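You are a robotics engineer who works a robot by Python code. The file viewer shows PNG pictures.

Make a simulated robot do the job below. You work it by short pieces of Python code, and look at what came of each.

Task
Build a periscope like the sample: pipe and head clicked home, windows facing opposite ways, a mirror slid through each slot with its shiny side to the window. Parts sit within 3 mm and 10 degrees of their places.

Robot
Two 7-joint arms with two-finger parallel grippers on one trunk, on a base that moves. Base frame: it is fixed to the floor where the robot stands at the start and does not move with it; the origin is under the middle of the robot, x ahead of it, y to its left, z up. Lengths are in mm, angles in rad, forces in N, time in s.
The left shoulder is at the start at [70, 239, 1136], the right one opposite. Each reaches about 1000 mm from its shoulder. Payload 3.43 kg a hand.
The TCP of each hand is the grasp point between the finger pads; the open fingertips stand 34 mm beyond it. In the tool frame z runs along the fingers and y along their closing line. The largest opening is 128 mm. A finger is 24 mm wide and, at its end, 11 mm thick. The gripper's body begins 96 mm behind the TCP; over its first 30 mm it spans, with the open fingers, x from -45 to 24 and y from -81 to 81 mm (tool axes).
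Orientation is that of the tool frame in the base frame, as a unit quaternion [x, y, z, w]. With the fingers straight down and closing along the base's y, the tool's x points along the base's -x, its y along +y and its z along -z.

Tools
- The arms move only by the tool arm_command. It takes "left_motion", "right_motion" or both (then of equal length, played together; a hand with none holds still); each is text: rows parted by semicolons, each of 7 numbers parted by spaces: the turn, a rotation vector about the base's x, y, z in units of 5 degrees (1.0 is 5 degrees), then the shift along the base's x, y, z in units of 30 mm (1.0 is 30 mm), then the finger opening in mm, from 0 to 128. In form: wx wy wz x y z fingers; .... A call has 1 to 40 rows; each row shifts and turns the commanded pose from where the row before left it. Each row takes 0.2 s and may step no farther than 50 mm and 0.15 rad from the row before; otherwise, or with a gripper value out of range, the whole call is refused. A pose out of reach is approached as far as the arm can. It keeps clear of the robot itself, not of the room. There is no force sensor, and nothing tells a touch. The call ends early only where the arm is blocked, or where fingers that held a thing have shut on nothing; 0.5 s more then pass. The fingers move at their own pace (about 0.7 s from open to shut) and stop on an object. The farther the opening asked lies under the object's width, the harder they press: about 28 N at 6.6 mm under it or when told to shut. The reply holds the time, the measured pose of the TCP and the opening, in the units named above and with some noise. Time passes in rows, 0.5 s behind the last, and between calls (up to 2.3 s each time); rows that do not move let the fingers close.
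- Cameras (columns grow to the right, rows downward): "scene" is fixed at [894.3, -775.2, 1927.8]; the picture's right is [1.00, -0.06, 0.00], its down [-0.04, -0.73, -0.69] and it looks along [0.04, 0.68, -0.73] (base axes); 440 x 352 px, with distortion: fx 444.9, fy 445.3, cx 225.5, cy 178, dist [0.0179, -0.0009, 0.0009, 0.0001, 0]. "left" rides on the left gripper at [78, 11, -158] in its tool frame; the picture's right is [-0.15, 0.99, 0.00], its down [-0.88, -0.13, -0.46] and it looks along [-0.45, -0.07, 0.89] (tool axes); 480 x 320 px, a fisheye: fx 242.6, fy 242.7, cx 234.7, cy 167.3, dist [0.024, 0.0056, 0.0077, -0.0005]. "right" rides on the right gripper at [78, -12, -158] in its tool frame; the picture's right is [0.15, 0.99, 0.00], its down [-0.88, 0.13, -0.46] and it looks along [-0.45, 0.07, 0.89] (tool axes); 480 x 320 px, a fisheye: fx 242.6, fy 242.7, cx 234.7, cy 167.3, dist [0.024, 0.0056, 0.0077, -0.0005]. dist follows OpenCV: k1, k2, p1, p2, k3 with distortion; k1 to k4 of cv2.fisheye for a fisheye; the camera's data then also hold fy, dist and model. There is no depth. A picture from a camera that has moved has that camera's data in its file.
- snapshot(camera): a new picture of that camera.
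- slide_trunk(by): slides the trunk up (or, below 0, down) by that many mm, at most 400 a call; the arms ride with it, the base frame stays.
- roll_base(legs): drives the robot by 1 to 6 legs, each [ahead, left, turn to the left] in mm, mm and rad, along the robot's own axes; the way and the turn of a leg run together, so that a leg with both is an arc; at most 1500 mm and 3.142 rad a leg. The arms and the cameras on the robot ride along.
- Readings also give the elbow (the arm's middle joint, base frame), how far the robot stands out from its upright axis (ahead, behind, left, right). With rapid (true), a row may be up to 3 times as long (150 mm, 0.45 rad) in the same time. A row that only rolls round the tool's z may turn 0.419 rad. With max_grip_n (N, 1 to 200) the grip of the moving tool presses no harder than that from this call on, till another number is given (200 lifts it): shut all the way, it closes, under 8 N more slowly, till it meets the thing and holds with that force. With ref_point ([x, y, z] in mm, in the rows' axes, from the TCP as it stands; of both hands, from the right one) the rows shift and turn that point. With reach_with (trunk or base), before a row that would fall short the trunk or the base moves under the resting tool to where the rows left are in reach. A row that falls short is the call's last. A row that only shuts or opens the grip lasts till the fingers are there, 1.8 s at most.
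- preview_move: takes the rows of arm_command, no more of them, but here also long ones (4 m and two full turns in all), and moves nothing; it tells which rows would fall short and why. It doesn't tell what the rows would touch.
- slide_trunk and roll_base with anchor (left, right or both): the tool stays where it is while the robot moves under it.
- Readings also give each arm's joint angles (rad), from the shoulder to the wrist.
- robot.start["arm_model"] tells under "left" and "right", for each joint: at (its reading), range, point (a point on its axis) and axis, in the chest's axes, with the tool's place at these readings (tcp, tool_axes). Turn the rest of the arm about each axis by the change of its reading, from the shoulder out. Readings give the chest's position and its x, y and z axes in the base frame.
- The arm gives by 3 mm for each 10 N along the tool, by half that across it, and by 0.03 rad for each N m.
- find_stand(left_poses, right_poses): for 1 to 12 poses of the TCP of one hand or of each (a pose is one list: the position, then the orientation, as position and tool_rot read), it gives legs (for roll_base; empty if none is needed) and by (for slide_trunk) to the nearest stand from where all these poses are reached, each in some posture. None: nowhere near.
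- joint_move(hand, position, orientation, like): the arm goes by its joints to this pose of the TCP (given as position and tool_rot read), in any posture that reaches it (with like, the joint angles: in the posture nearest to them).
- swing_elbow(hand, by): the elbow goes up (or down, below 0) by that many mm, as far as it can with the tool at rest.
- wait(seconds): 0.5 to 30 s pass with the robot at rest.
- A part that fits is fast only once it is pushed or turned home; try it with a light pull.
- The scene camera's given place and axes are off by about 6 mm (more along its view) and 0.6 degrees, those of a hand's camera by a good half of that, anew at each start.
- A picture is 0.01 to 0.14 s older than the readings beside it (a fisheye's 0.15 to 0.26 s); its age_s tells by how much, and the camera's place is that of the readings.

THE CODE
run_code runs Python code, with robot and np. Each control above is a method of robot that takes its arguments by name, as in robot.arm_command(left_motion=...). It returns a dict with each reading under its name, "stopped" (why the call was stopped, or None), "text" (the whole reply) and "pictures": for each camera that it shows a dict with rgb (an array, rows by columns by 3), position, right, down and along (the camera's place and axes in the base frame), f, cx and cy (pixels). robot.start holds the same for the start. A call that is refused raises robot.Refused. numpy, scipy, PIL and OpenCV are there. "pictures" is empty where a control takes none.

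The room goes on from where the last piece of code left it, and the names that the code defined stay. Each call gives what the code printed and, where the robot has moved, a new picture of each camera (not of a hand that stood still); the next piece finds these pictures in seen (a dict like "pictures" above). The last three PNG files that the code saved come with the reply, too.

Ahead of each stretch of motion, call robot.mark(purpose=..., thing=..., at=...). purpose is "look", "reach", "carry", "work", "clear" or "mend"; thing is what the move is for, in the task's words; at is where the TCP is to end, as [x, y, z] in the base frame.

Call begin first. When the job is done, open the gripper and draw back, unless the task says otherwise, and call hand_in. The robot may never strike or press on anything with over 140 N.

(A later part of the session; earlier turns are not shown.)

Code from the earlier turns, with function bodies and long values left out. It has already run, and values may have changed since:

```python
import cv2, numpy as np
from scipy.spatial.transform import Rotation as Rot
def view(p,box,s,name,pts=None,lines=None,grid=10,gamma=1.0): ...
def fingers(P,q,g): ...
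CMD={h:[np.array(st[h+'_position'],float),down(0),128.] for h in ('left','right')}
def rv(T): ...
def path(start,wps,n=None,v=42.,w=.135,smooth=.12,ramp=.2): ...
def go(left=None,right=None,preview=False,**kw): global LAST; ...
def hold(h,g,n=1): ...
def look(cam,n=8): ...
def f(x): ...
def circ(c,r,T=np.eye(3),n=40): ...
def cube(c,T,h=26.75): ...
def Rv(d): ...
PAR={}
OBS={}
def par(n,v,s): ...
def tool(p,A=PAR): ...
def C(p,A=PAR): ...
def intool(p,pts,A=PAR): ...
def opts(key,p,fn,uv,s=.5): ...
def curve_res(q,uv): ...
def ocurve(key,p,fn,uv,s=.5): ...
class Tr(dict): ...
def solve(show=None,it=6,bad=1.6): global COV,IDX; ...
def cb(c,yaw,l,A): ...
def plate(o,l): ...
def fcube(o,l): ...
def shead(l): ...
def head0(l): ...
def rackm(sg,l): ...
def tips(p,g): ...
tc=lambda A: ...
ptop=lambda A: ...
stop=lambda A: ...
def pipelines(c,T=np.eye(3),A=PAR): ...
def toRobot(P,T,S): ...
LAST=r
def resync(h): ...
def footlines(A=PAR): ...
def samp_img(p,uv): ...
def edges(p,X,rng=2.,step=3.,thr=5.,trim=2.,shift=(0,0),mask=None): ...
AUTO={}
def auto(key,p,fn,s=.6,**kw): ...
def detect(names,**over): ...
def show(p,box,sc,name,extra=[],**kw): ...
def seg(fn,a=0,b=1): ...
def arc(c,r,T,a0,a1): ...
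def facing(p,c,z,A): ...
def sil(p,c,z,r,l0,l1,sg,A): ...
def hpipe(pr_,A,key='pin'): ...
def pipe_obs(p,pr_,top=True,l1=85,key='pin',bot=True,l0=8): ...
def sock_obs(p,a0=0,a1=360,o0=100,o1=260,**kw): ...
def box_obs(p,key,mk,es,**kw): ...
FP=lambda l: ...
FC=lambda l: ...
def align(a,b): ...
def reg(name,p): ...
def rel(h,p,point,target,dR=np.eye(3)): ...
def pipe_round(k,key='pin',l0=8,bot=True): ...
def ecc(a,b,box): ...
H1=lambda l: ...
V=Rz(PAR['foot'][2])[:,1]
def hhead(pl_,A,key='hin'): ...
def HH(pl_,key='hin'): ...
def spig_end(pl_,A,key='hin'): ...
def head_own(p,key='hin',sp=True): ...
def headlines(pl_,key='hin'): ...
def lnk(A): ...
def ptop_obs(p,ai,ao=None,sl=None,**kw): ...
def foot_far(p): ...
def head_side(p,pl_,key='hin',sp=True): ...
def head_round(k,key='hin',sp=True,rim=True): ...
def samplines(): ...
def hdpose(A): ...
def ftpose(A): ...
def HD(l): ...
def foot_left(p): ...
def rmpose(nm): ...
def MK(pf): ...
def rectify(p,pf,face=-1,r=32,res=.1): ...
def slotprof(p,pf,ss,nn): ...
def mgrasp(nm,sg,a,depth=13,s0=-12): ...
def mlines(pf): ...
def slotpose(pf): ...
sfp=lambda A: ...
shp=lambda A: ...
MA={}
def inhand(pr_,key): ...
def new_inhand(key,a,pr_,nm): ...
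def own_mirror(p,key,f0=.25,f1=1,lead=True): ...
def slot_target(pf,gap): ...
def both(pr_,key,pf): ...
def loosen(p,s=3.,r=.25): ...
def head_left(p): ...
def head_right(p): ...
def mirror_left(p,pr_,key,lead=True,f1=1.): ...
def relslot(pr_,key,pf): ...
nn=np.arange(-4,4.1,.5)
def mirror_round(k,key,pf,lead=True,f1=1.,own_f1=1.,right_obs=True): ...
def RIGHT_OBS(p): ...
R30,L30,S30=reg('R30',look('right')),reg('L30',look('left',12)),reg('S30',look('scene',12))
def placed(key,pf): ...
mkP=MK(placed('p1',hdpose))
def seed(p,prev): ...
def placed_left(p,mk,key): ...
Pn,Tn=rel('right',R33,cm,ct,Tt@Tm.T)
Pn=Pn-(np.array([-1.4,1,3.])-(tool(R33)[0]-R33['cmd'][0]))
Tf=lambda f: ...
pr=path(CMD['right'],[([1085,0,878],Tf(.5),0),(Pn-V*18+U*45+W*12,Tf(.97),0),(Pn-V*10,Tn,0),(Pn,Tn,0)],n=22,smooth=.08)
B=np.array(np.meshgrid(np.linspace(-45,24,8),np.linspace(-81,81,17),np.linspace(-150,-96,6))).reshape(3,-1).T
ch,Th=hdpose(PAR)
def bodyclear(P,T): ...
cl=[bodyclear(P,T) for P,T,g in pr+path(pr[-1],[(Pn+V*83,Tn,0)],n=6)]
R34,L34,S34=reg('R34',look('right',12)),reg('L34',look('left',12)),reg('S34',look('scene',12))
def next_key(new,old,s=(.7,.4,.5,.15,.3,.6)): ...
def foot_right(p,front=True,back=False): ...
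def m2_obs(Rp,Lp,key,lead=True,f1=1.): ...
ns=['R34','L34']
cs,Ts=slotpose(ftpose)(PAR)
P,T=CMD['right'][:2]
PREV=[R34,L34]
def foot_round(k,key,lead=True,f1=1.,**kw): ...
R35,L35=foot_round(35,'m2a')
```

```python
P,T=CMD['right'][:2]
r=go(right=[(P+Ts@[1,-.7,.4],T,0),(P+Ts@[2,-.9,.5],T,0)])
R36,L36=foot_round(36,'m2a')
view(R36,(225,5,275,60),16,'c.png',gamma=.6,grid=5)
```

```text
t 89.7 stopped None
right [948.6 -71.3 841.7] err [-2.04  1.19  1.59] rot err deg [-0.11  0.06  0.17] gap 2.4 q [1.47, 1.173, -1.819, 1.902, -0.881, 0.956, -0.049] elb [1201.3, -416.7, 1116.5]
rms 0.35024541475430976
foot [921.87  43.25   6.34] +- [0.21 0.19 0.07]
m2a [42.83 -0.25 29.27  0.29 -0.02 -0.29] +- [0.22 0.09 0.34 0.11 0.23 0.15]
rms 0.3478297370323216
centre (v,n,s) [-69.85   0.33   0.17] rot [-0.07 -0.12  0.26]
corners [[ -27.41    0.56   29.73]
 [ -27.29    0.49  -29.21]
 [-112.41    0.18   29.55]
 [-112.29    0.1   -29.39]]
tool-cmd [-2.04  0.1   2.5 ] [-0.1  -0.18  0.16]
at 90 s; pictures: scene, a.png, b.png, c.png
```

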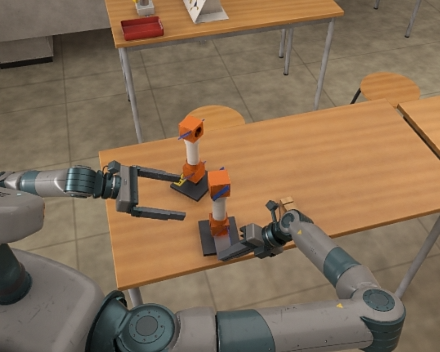

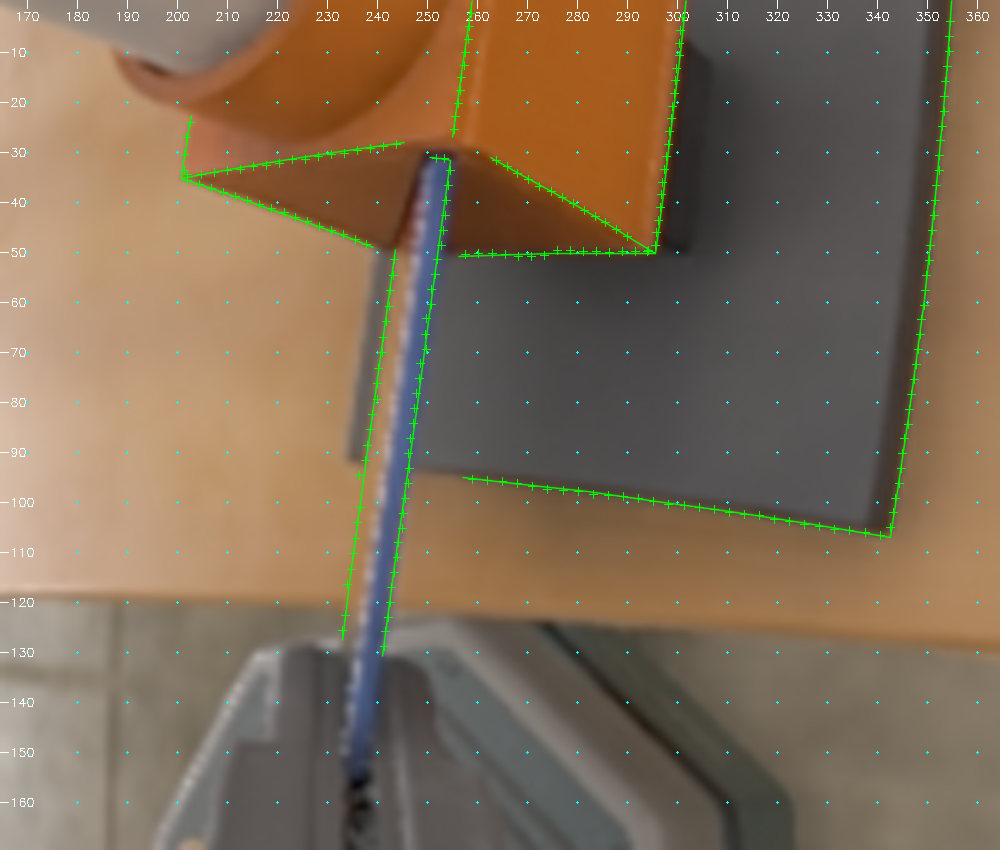

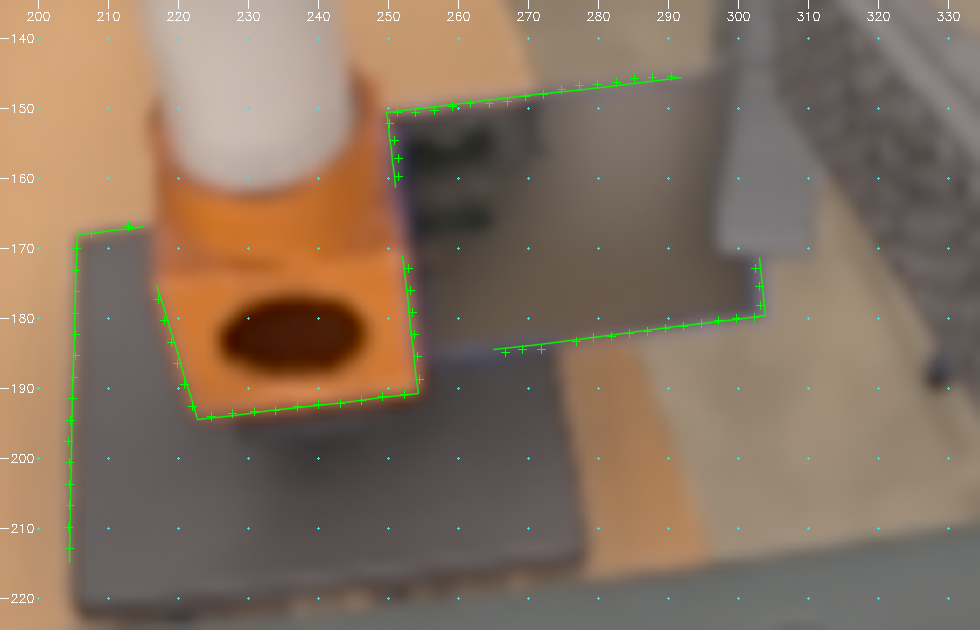

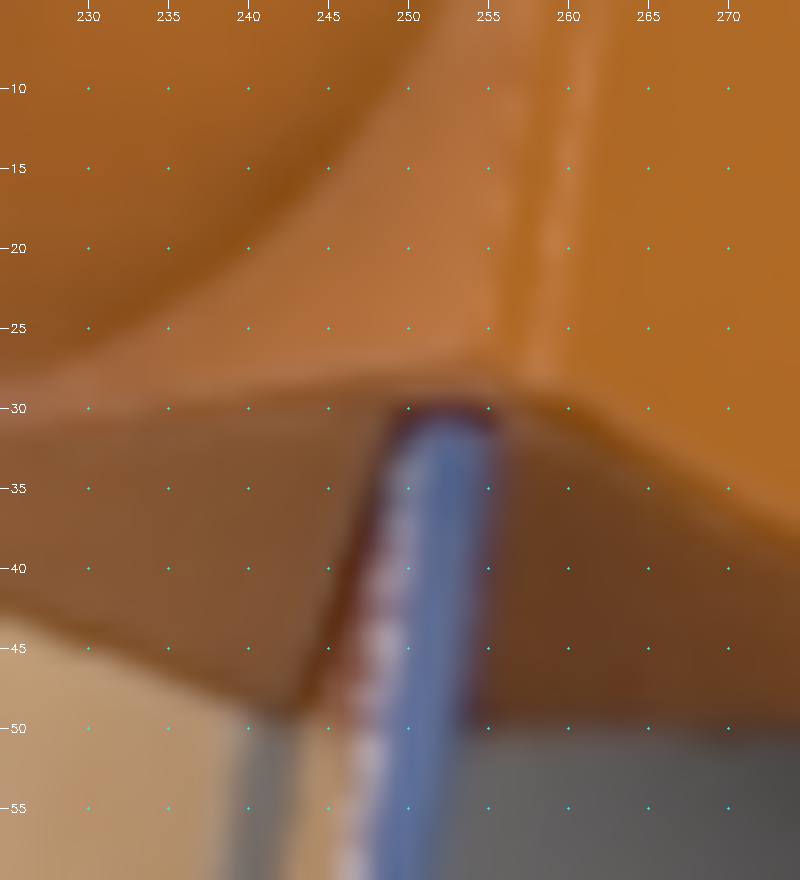

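```python
P,T=CMD['right'][:2]
robot.mark(purpose='work',thing='mirror for the foot',at=(P+Ts[:,0]*69).tolist())
r=go(right=[(P+Ts@[d,-.4,-.1],T,0) for d in (.5,2,4.5,7)])
next_key('m2b','m2a',(.7,.2,.4,.1,.3,.25))
R37,L37=foot_round(37,'m2b',lead=False,f1=.88)
```

```text
t 90.8 stopped None
right [947.5 -65.7 840.9] err [-2.58 -0.19  1.14] rot err deg [0.08 0.12 0.01] gap 2.4 q [1.466, 1.159, -1.813, 1.887, -0.876, 0.956, -0.052] elb [1197.4, -412.3, 1113.6]
rms 0.3576679932073724
foot [921.84  43.23   6.33] +- [0.21 0.19 0.07]
m2b [42.98 -0.41 29.38  0.29 -0.16 -0.45] +- [0.49 0.1  0.35 0.09 0.28 0.17]
rms 0.34612469825641856
centre (v,n,s) [-63.7   -0.27   0.09] rot [-0.03 -0.04  0.55]
corners [[ -21.23    0.15   29.61]
 [ -21.19    0.12  -29.37]
 [-106.22   -0.66   29.55]
 [-106.17   -0.7   -29.43]]
tool-cmd [-1.58 -0.92  2.22] [ 0.03 -0.1   0.21]
at 91 s; pictures: scene, right, a.png, b.png
```

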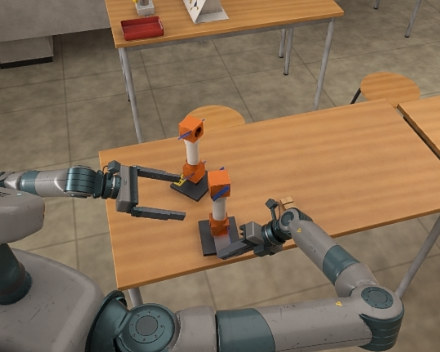

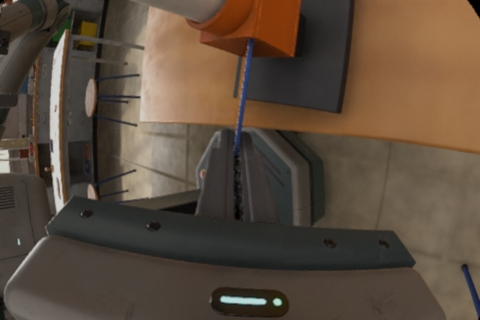

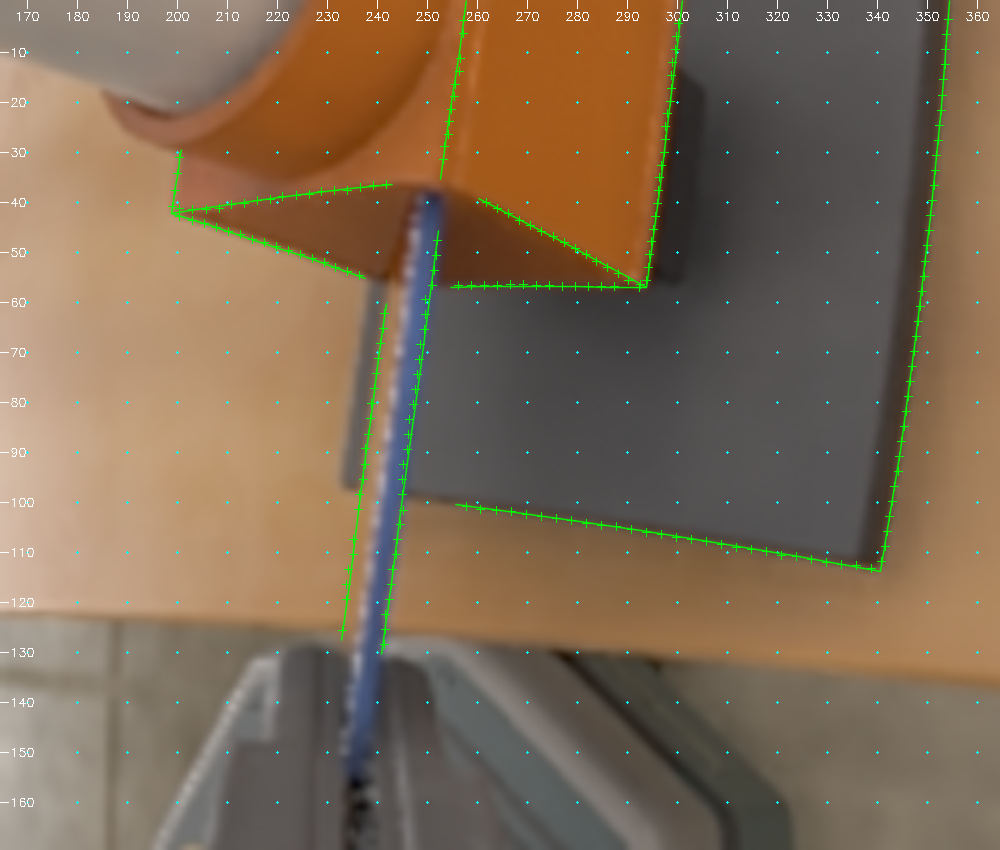

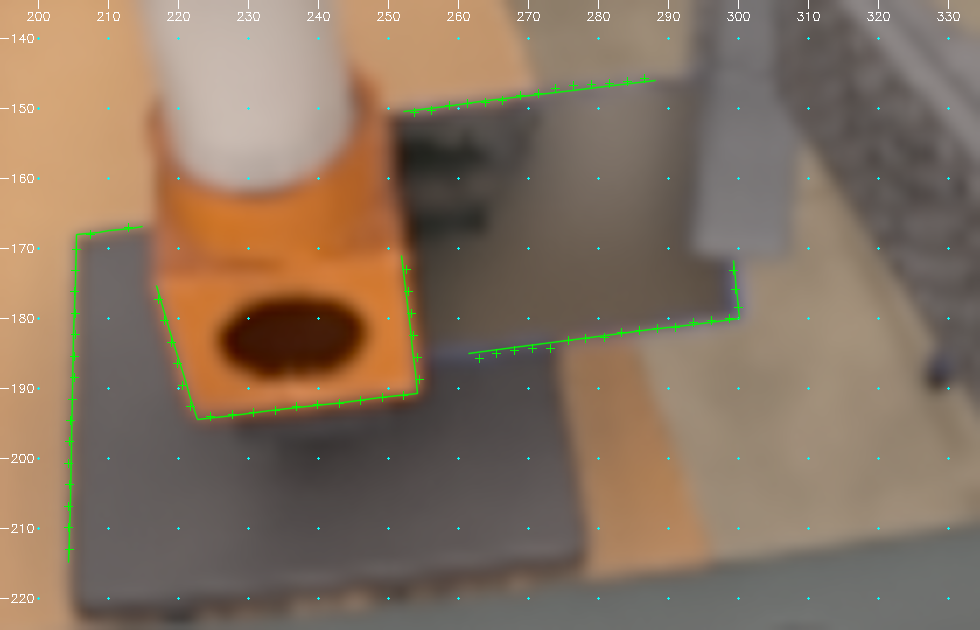

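```python
P,T=CMD['right'][:2]
r=go(right=path(CMD['right'],[(P+Ts@[41,.6,0],T,0)],n=8))
next_key('m2c','m2a',(.7,.2,.4,.1,.3,.25))
R38,L38=foot_round(38,'m2c',lead=False,f1=.42,front=False,back=True)
```

```text
t 93.0 stopped None
right [941.6 -25.9 841.5] err [-3.53 -1.1   1.32] rot err deg [-0.09  0.15 -0.  ] gap 2.4 q [1.461, 1.065, -1.789, 1.794, -0.86, 0.969, -0.04] elb [1192.8, -372.9, 1107.0]
rms 0.3620986392346104
foot [921.82  43.19   6.33] +- [0.21 0.19 0.07]
m2c [42.85 -0.28 29.61  0.3   0.08 -0.28] +- [0.48 0.12 0.34 0.09 0.29 0.2 ]
rms 0.3462077119076182
centre (v,n,s) [-21.44  -0.06  -0.19] rot [ 0.18 -0.45  0.48]
corners [[ 20.81   0.2   29.64]
 [ 21.27   0.39 -29.36]
 [-64.16  -0.51  28.98]
 [-63.7   -0.32 -30.02]]
tool-cmd [-1.58  0.33  1.86] [0.19 0.09 0.15]
at 93 s; pictures: scene, right, a.png, b.png
```

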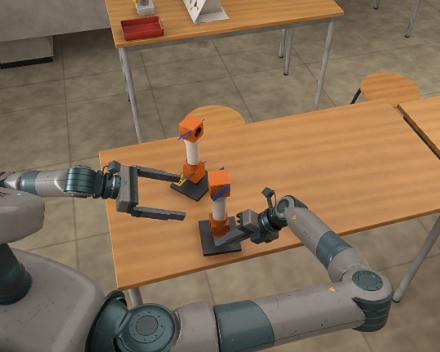

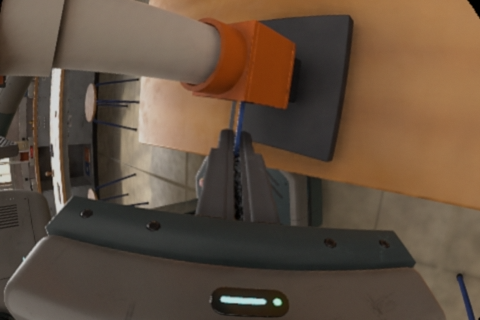

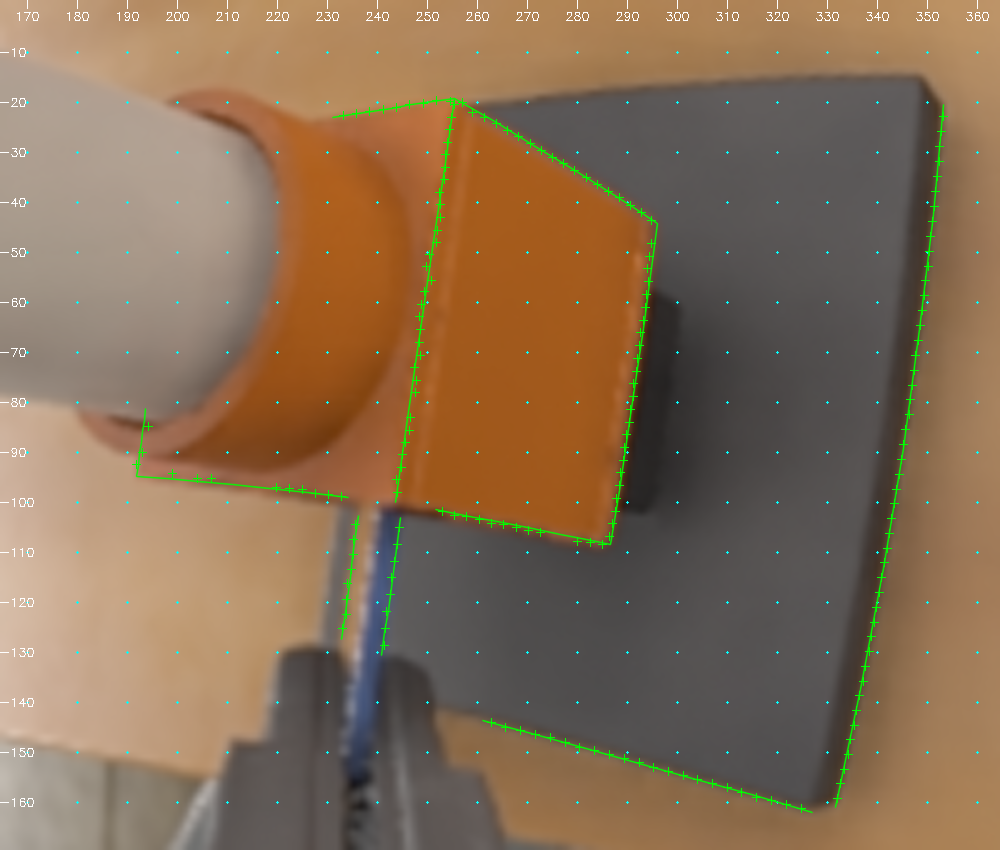

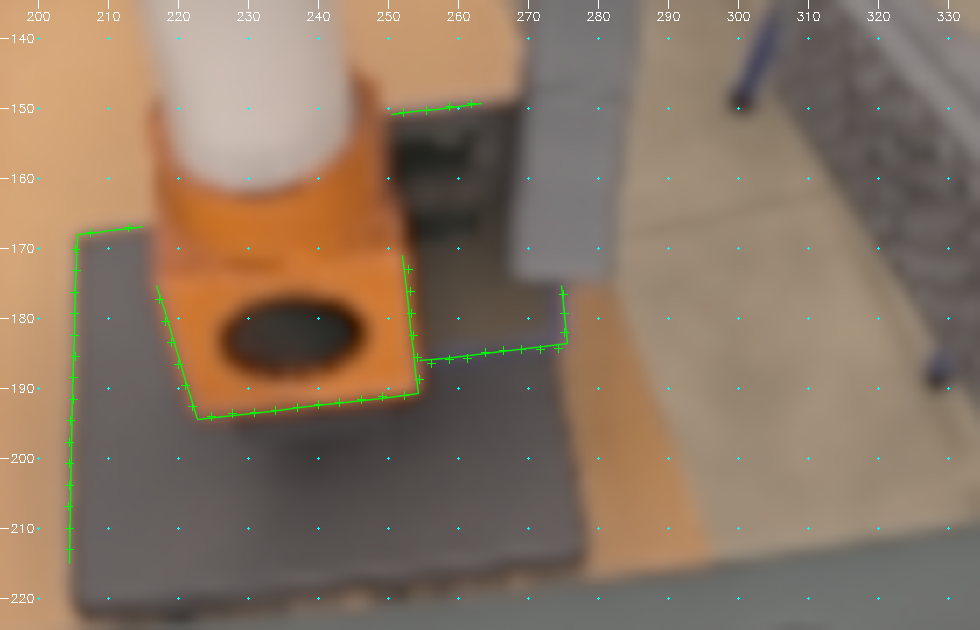

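```python
P,T=CMD['right'][:2]
r=go(right=[(P+Ts@[d,-.1,0],T,0) for d in (1.5,3.5,6,9)])
next_key('m2d','m2a',(.7,.2,.4,.1,.3,.25))
R39,L39=foot_round(39,'m2d',lead=False,f1=.32,front=False,back=True)
```

```text
t 94.1 stopped None
right [942.3 -15.9 841.7] err [-1.91 -0.05  1.59] rot err deg [-0.03  0.14  0.15] gap 2.4 q [1.459, 1.044, -1.784, 1.77, -0.855, 0.974, -0.04] elb [1191.7, -360.5, 1110.3]
rms 0.3495636955537988
foot [921.81  43.18   6.33] +- [0.21 0.19 0.07]
m2d [44.12 -0.25 29.59  0.32  0.19 -0.23] +- [0.48 0.13 0.34 0.1  0.29 0.21]
rms 0.34561743668223155
centre (v,n,s) [-11.93   0.13  -0.85] rot [ 0.25 -0.45  0.26]
corners [[ 30.31   0.2   29.  ]
 [ 30.77   0.45 -30.04]
 [-54.63  -0.19  28.33]
 [-54.17   0.06 -30.7 ]]
tool-cmd [-2.44 -0.46  1.63] [-0.01  0.11  0.11]
at 94 s; pictures: scene, right, a.png, b.png
```

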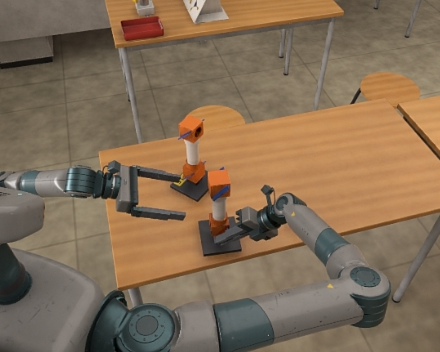

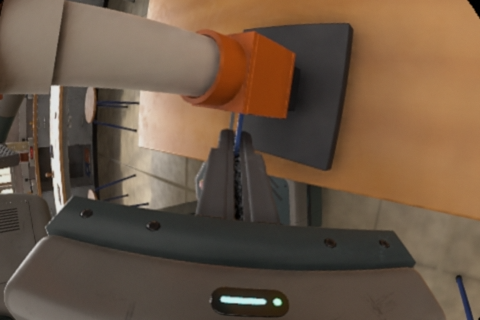

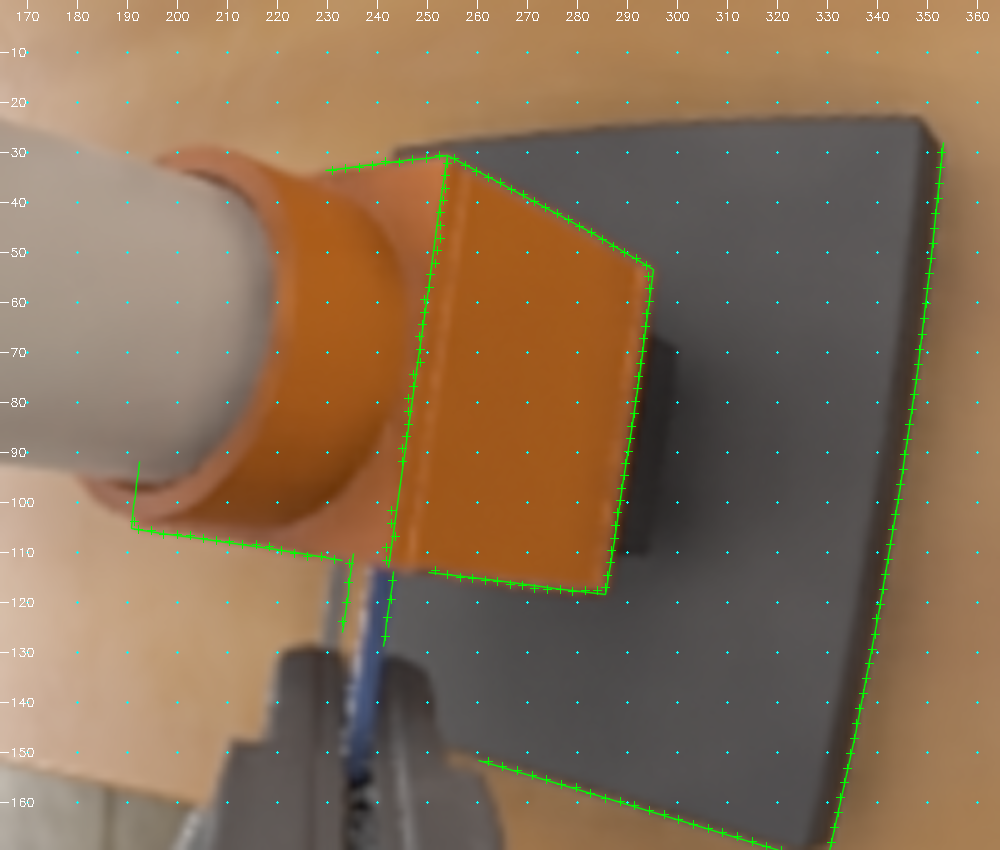

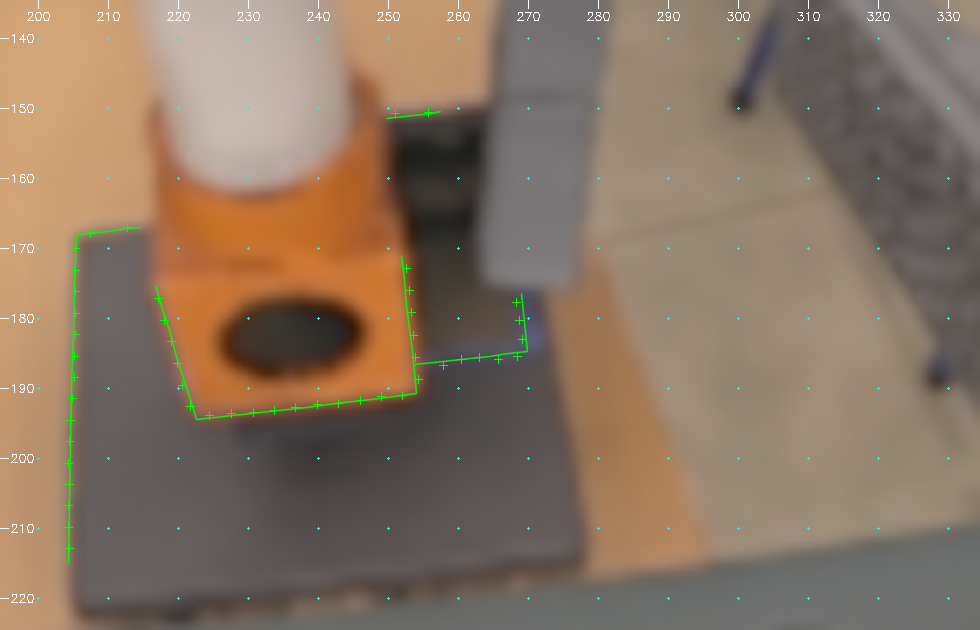

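```python
del OBS['L39:m2']
P,T=CMD['right'][:2]
r=go(right=path(CMD['right'],[(P+Ts@[12.2,-.2,0],T,0)],n=4))
next_key('m2e','m2a',(.3,.2,.4,.1,.3,.25))
R40,L40=foot_round(40,'m2e',lead=True,f1=.22,front=False,back=True)
```

```text
t 95.3 stopped None
right [940.5  -4.6 842.2] err [-2.5  -0.89  2.23] rot err deg [-0.03  0.14  0.15] gap 2.4 q [1.457, 1.018, -1.777, 1.738, -0.848, 0.981, -0.042] elb [1187.1, -349.1, 1108.5]
rms 0.34855866938353164
foot [921.79  43.14   6.33] +- [0.2  0.18 0.06]
m2e [42.89 -0.25 29.3   0.28 -0.09 -0.28] +- [0.22 0.15 0.36 0.1  0.28 0.21]
rms 0.34412222167763706
centre (v,n,s) [-0.42  0.07 -0.49] rot [0.09 0.   0.33]
corners [[ 42.08   0.27  29.03]
 [ 42.08   0.36 -30.01]
 [-42.93  -0.22  29.03]
 [-42.93  -0.12 -30.01]]
tool-cmd [-2.3   0.15  2.11] [-0.1  -0.    0.24]
at 95 s; pictures: scene, right, a.png, b.png
```

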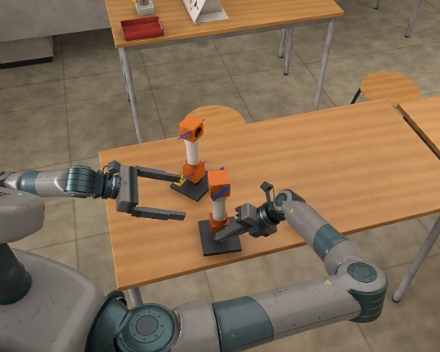

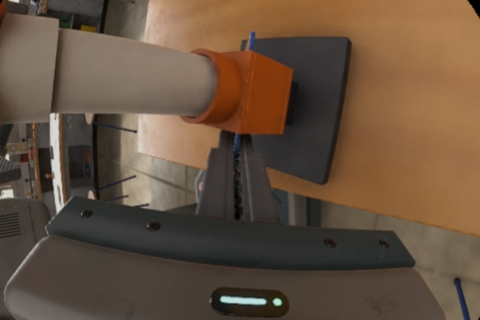

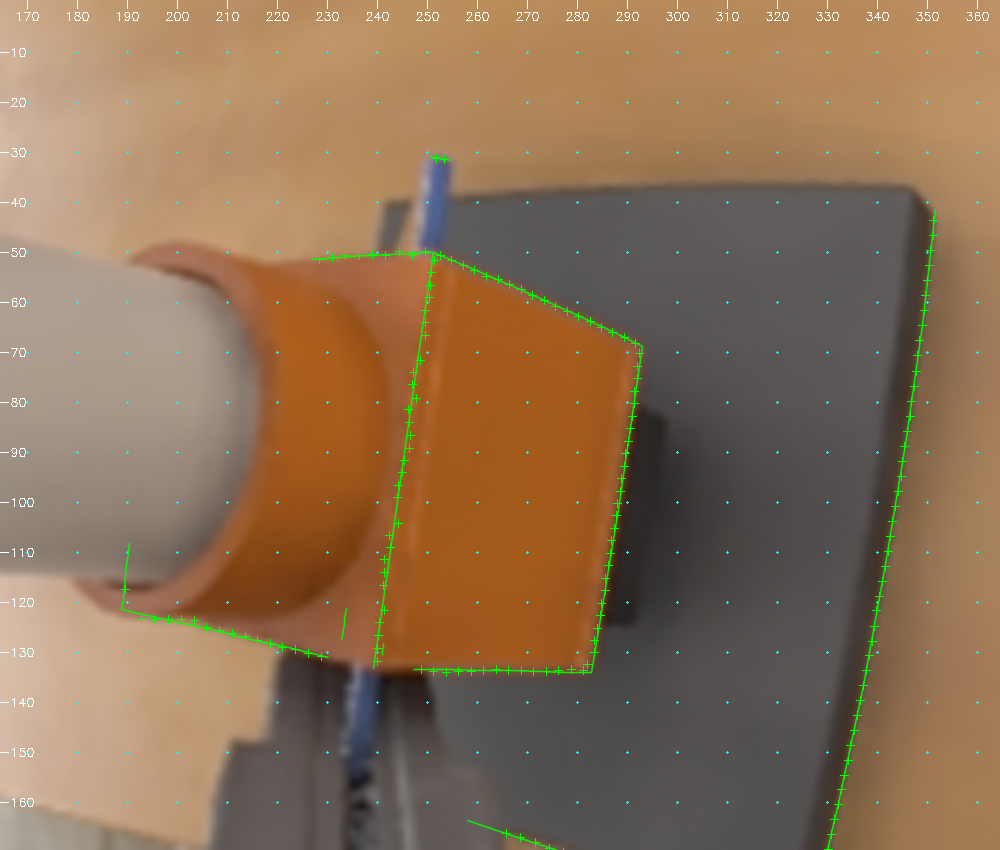

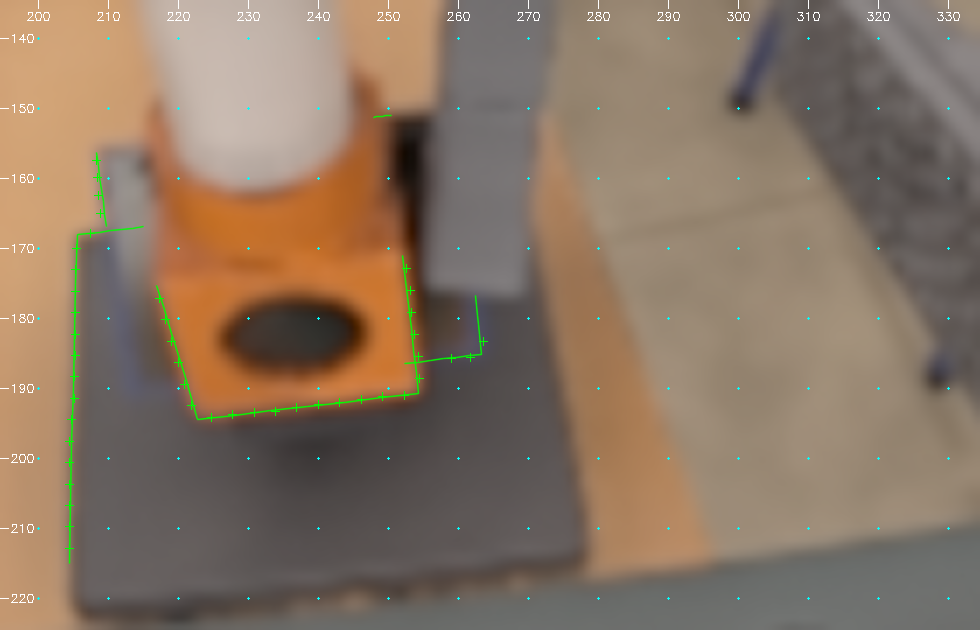

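```python
P,T=CMD['right'][:2]
robot.mark(purpose='clear',thing='mirror for the foot',at=(P+Ts@[-70,0,90]).tolist())
r=go(right=[(P,T,0),(P,T,0),(P,T,14),(P,T,24)],max_grip_n=3)
R41,L41=reg('R41',look('right',12)),reg('L41',look('left',12)); loosen(R41); seed(R41,R40); seed(L41,L40)
par('p2',[0,-.4,-.7,0,0,0],[3,.4,2,.3,1,.3]); mkQ=MK(placed('p2',ftpose))
view(C(R41),(165,0,365,170),5,'a.png',lines=mlines(placed('p2',ftpose)),gamma=.7)
view(R41,(215,20,275,170),8,'b.png',gamma=.7)
print('tip shift px',ecc(R40,R41,(243,24,262,36)),'cube',ecc(R40,R41,(260,50,300,140)),'head mirror',ecc(L30,L41,(243,45,258,95)),'head',ecc(L30,L41,(195,50,236,110)))
```

```text
t 96.2 stopped None
right [940.6  -4.1 842. ] err [-2.4  -0.39  2.03] rot err deg [-0.03  0.29  0.16] gap 23.9 q [1.456, 1.016, -1.775, 1.735, -0.846, 0.983, -0.044] elb [1186.9, -352.2, 1107.5]
Traceback (most recent call last):
  File "code73", line 9, in <module>
    print('tip shift px',ecc(R40,R41,(243,24,262,36)),'cube',ecc(R40,R41,(260,50,300,140)),'head mirror',ecc(L30,L41,(243,45,258,95)),'head',ecc(L30,L41,(195,50,236,110)))
                         ~~~^^^^^^^^^^^^^^^^^^^^^^^^^
  File "code30", line 8, in ecc
    return cv2.findTransformECC(A_,B_,np.eye(2,3,dtype=np.float32),cv2.MOTION_TRANSLATION)[1][:,2]
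           ~~~~~~~~~~~~~~~~~~~~^^^^^^^^^^^^^^^^^^^^^^^^^^^^^^^^^^^^^^^^^^^^^^^^^^^^^^^^^^^
cv2.error: OpenCV(4.12.0) /io/opencv/modules/video/src/ecc.cpp:574: error: (-7:Iterations do not converge) NaN encountered. in function 'findTransformECC'
at 96 s; pictures: scene, right, a.png, b.png
```

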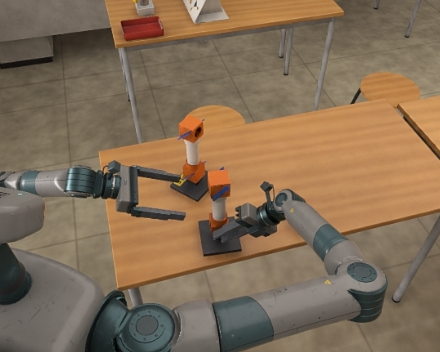

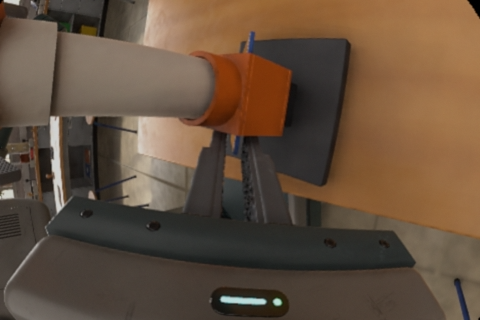

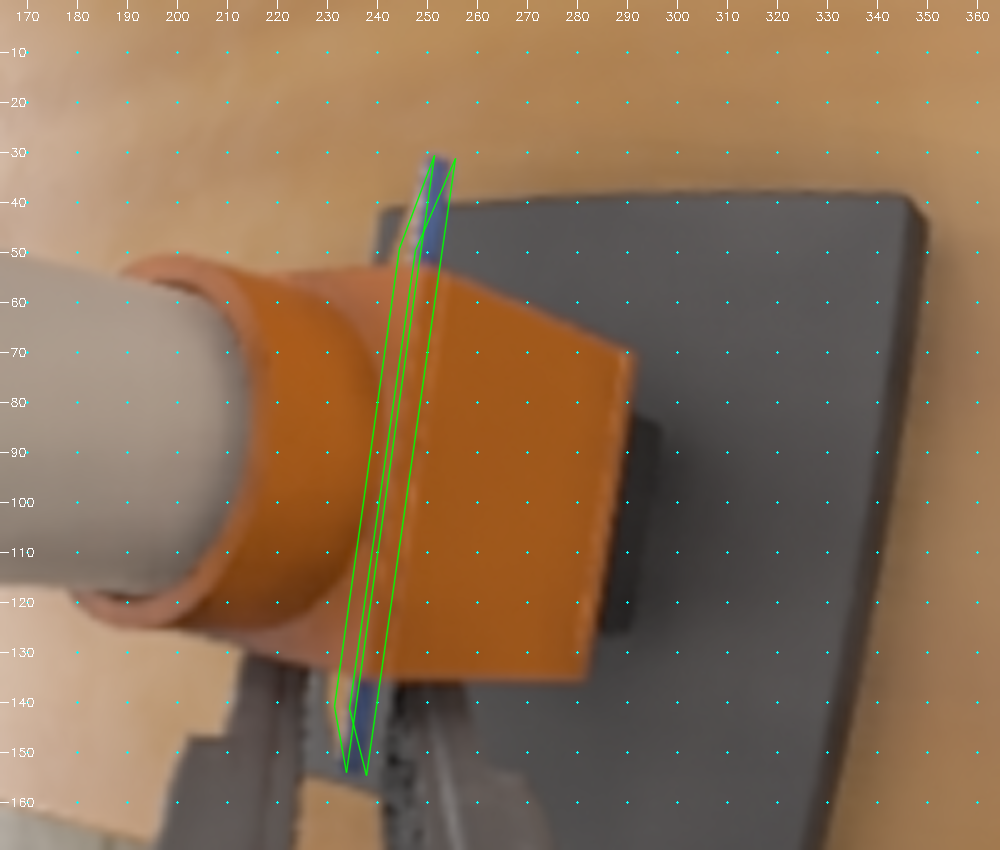

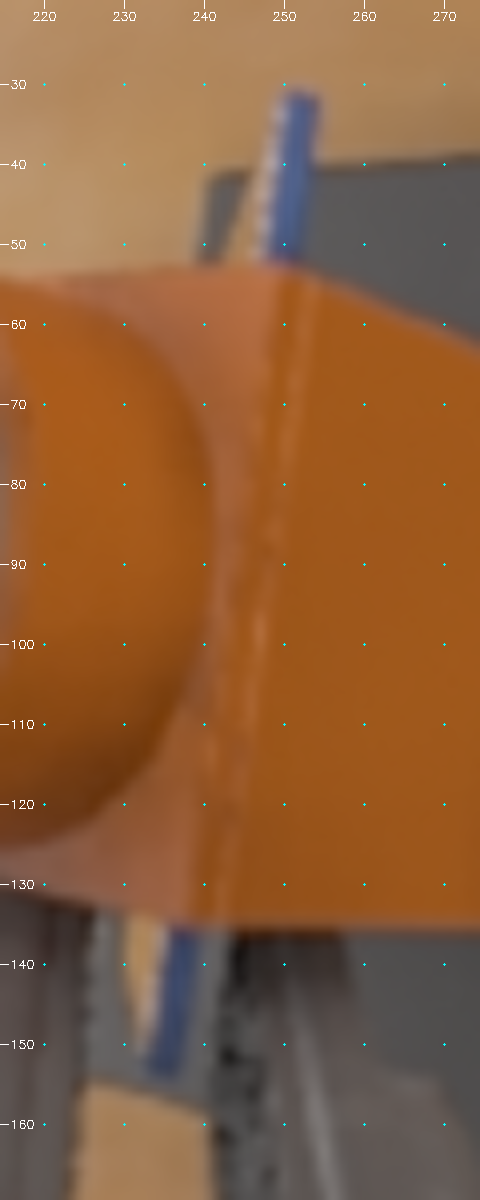

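```python
foot_right(R41,front=False,back=True); head_left(L41); foot_left(L41); placed_left(L41,mkP,'pm')
opts('fcc',R41,FC([[1,1,1],[1,1,-1],[1,-1,-1]]),[(249.8,52),(291.8,70.2),(281.3,136)],.7)
opts('mc',R41,mkQ([[1,0,1],[-1,0,1]]),[(252.5,30.7),(234.6,154.5)],.35)
solve([],it=2,bad=9); detect(['R41','L41'],rng=1.2); solve(['p1','p2','foot','hd'],it=2,bad=2)
show(R41,(165,0,365,170),5,'a.png',gamma=.7,extra=mlines(placed('p2',ftpose)))
view(C(L41),(160,20,300,225),5,'b.png',lines=mlines(placed('p2',ftpose))+mlines(placed('p1',hdpose)),gamma=.8)
```

```text
rms 0.34403650121004475
foot [921.79  43.12   6.32] +- [0.2  0.18 0.06]
hd [ 921.93   42.77 1014.1     0.1    -0.39    6.52] +- [0.23 0.19 0.24 0.08 0.08 0.09]
p1 [ 2.33 -0.4  -0.7   0.08  0.01  0.06] +- [0.18 0.21 0.19 0.28 0.22 0.2 ]
p2 [ 1.38 -0.36  0.21 -0.01 -0.02 -0.04] +- [0.38 0.22 0.78 0.28 0.98 0.2 ]
rms 0.34335529587681135
at 96 s; pictures: a.png, b.png
```

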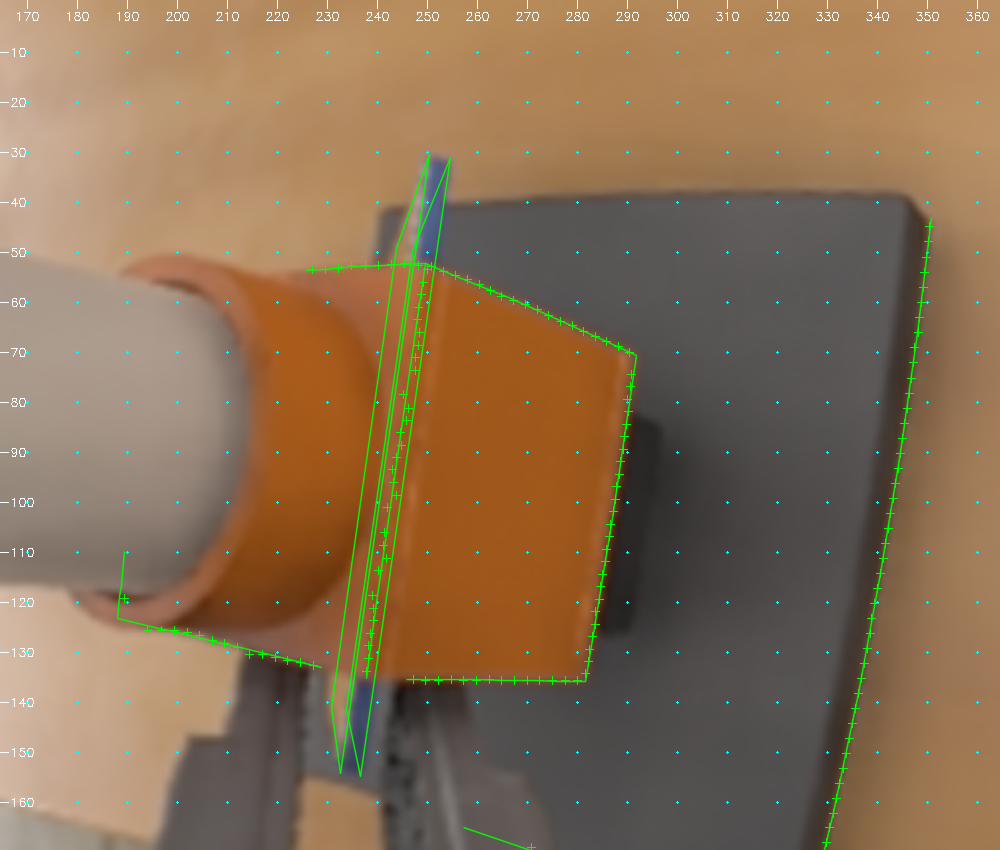

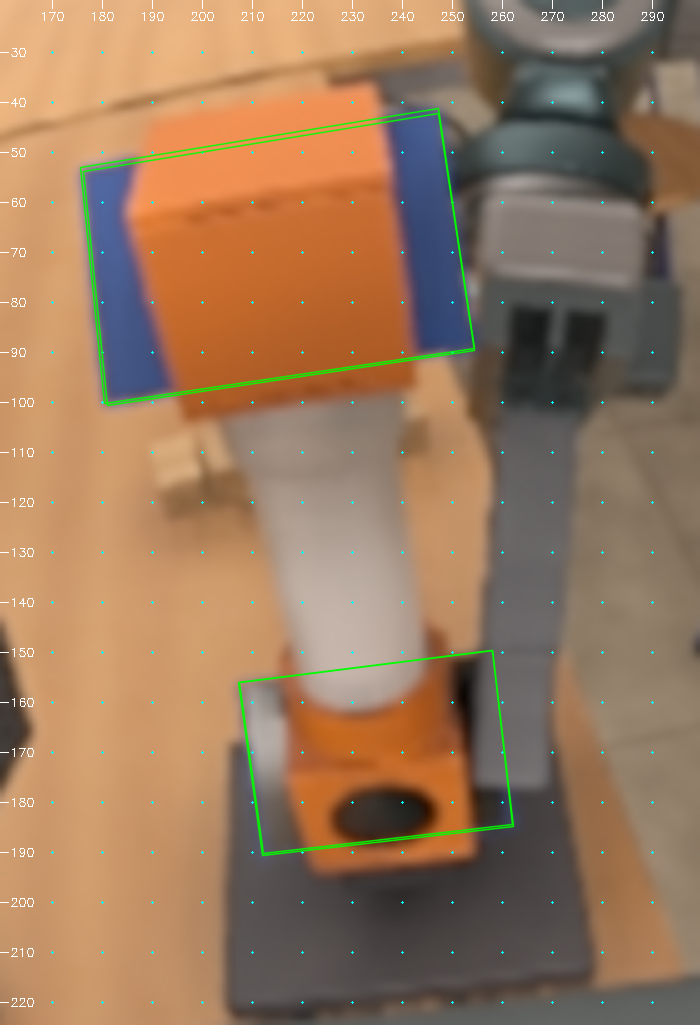

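```python
P,T=CMD['right'][:2]; ch,Tsh=slotpose(hdpose)(PAR)
Pf=ch+Tsh@[-80,0,112]
pr=path(CMD['right'],[(P+Ts@[-20,0,32],T,28),(P+Ts@[-34,0,88],T,40),(Pf,T,90)],n=13,smooth=.1)
go(right=pr,preview=True); ch,Th=hdpose(PAR); print([bodyclear(a,b) for a,b,g in pr])
robot.mark(purpose='clear',thing='mirror for the foot',at=Pf.tolist())
go(right=pr,max_grip_n=200)
Pl,Tl=tool(L41); print('left v',(Pl-ch)@Th[:,1],'closing axis',Tl[:,1]@Th)
tgt=ch-22*Tl[:,2]-13*Th[:,1]
Pn,Tn=rel('left',L41,Pl,tgt)
pl=path(CMD['left'],[(Pn,Tn,128)],n=8)
go(left=pl,preview=True)
robot.mark(purpose='mend',thing='mirror for the head',at=(tgt-8*Th[:,1]).tolist())
go(left=pl)
R42,L42=reg('R42',look('right',12)),reg('L42',look('left',12)); loosen(R42); loosen(L42); seed(R42,R41); seed(L42,L41)
def lf(p):
    P,T=tool(p); return fingers(P,Rot.from_matrix(T).as_quat(),LAST['left_finger_gap'])
view(C(R42),(190,0,320,120),8,'a.png',lines=mlines(placed('p1',hdpose))+cube(*hdpose(PAR),PAR['h'][0])+lf(L42),gamma=.8)
view(C(L42),(130,100,330,230),6,'b.png',lines=mlines(placed('p1',hdpose))+cube(*hdpose(PAR),PAR['h'][0])+lf(L42),gamma=.8)
```

```text
13 rows: every row is in reach
[17, 21, 38, 58, 70, 76, 89, 96, 96, 96, 96, 96, 96]
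t 99.3 stopped None
right [1006.6  -27.8 1095. ] err [-2.56  0.06  1.24] rot err deg [ 0.08 -0.03 -0.  ] gap 89.0 q [1.854, 1.112, -1.641, 1.658, -0.684, 1.438, 0.162] elb [1191.7, -394.7, 1198.9]
left v -11.21875749968799 closing axis [-0.01 -1.    0.  ]
8 rows: every row is in reach
t 101.4 stopped None
left [ 901.9   28.6 1023.2] err [-3.59  2.06 -1.49] rot err deg [-0.24  0.02 -0.12] gap 126.5 q [1.098, 0.239, -1.096, 2.087, -2.461, 1.073, 0.585] elb [405.2, 111.7, 959.8]
at 101 s; pictures: scene, right, left, a.png, b.png
```

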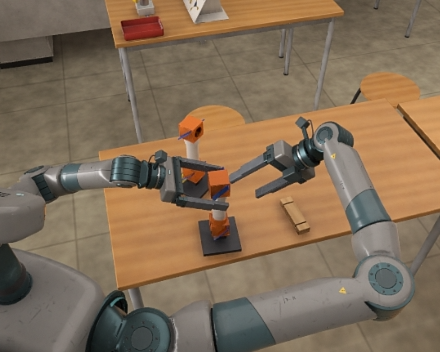

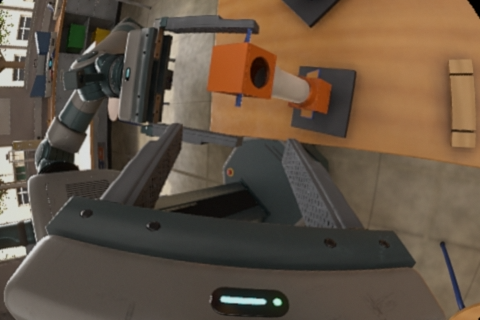

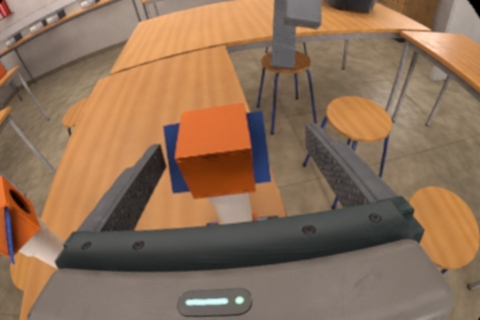

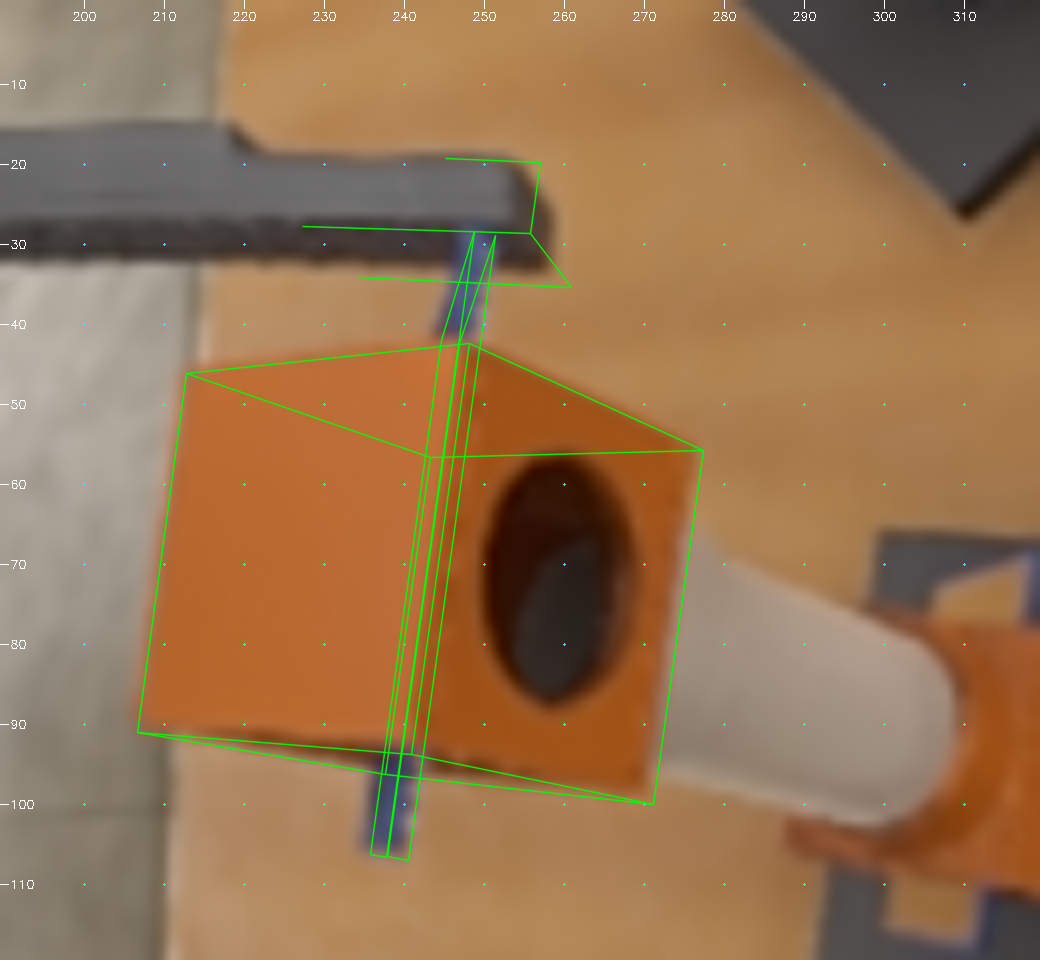

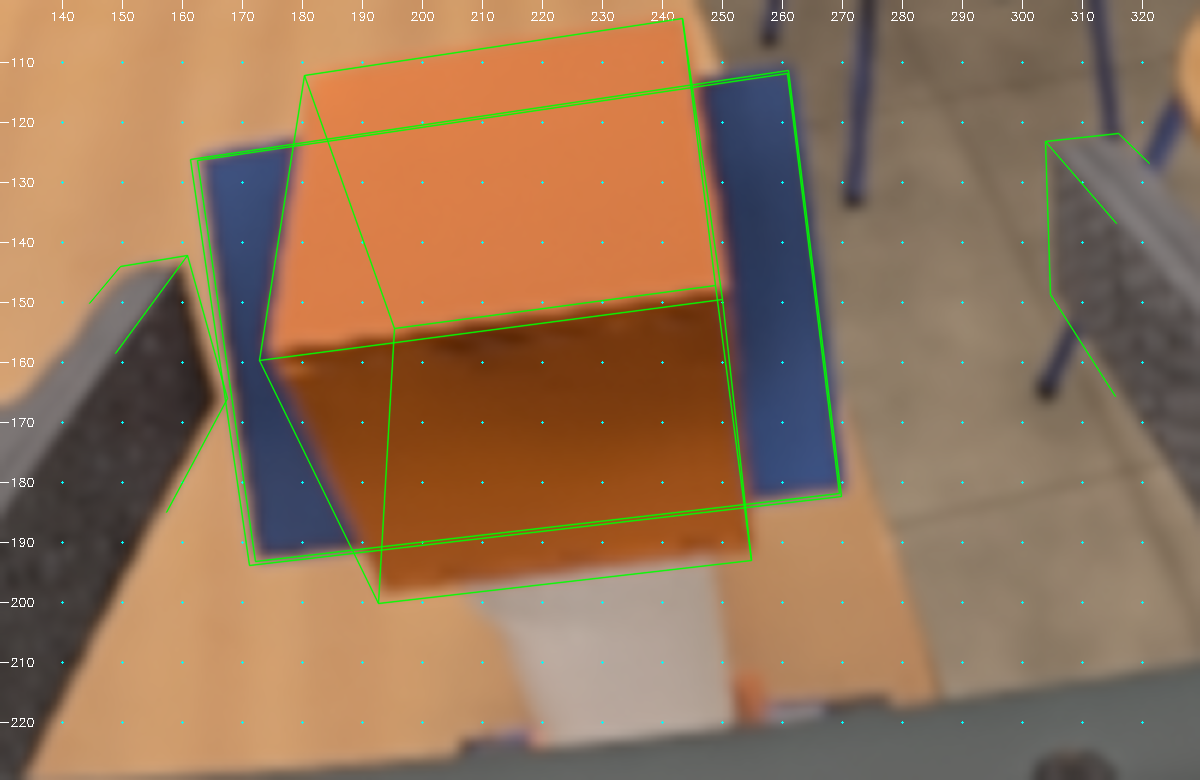

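```python
par('lg',64,1)
def nudge_obs(Rp,Lp,key):
    mk=MK(placed(key,hdpose))
    box_obs(Rp,'hd',HD,[([-1,-1,1],[1,-1,1],.3,.85),([-1,-1,1],[-1,1,1]),([1,-1,-1],[1,1,-1]),([1,-1,1],[1,1,1]),([-1,1,1],[1,1,1]),([1,1,1],[1,1,-1])],trim=1.5,step=2.5)
    box_obs(Rp,'fp',FP,[([-1,-1,1],[1,-1,1]),([1,-1,0],[1,1,0]),([1,1,1],[-1,1,1],0,.7)])
    box_obs(Rp,'pm',mk,[([1,-1,1],[1,1,1]),([-1,-1,1],[-1,1,1])],trim=.7,step=1,s=.5)
    for j,x in enumerate((-11.5,11.5)): auto('lf%d'%j,Rp,seg(lambda A,x=x:intool(Lp,[[x,-A['lg'][0],-15],[x,-A['lg'][0],12]],A)))
    head_left(Lp); placed_left(Lp,mk,'pm')
    opts('tip',Lp,lambda A:tips(Lp,2*A['lg'][0])(A)[:2],[(159.7,143),(165.8,166.3)],.6)
    ns=[Rp['name'],Lp['name']]; detect(ns,rng=2.5); solve([],it=2,bad=9); detect(ns,rng=1.2); solve([key,'lg','hd'],it=2,bad=2.2)
    c,T=hdpose(PAR); f=(intool(Lp,[0,-PAR['lg'][0],22])-c)@T[:,1]
    print('finger v',f,'mirror end',PAR[key][0]+PAR['mir'][0]/2,'target',PAR['mir'][0]/2)
    show(Rp,(190,0,360,140),6,'a.png',gamma=.8); show(Lp,(130,95,330,230),6,'b.png'); return f
f=nudge_obs(R42,L42,'p1')
```

```text
rms 0.3498530341969903
hd [ 921.96   42.78 1014.1     0.11   -0.38    6.53] +- [0.22 0.19 0.23 0.08 0.08 0.09]
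p1 [ 2.18 -0.22 -0.98  0.3   0.08  0.04] +- [0.13 0.19 0.13 0.26 0.17 0.2 ]
lg [64.] +- [0.28]
rms 0.3431490486732004
finger v 51.692360463418765 mirror end 44.66662706561493 target 42.48240829112906
at 101 s; pictures: a.png, b.png
```

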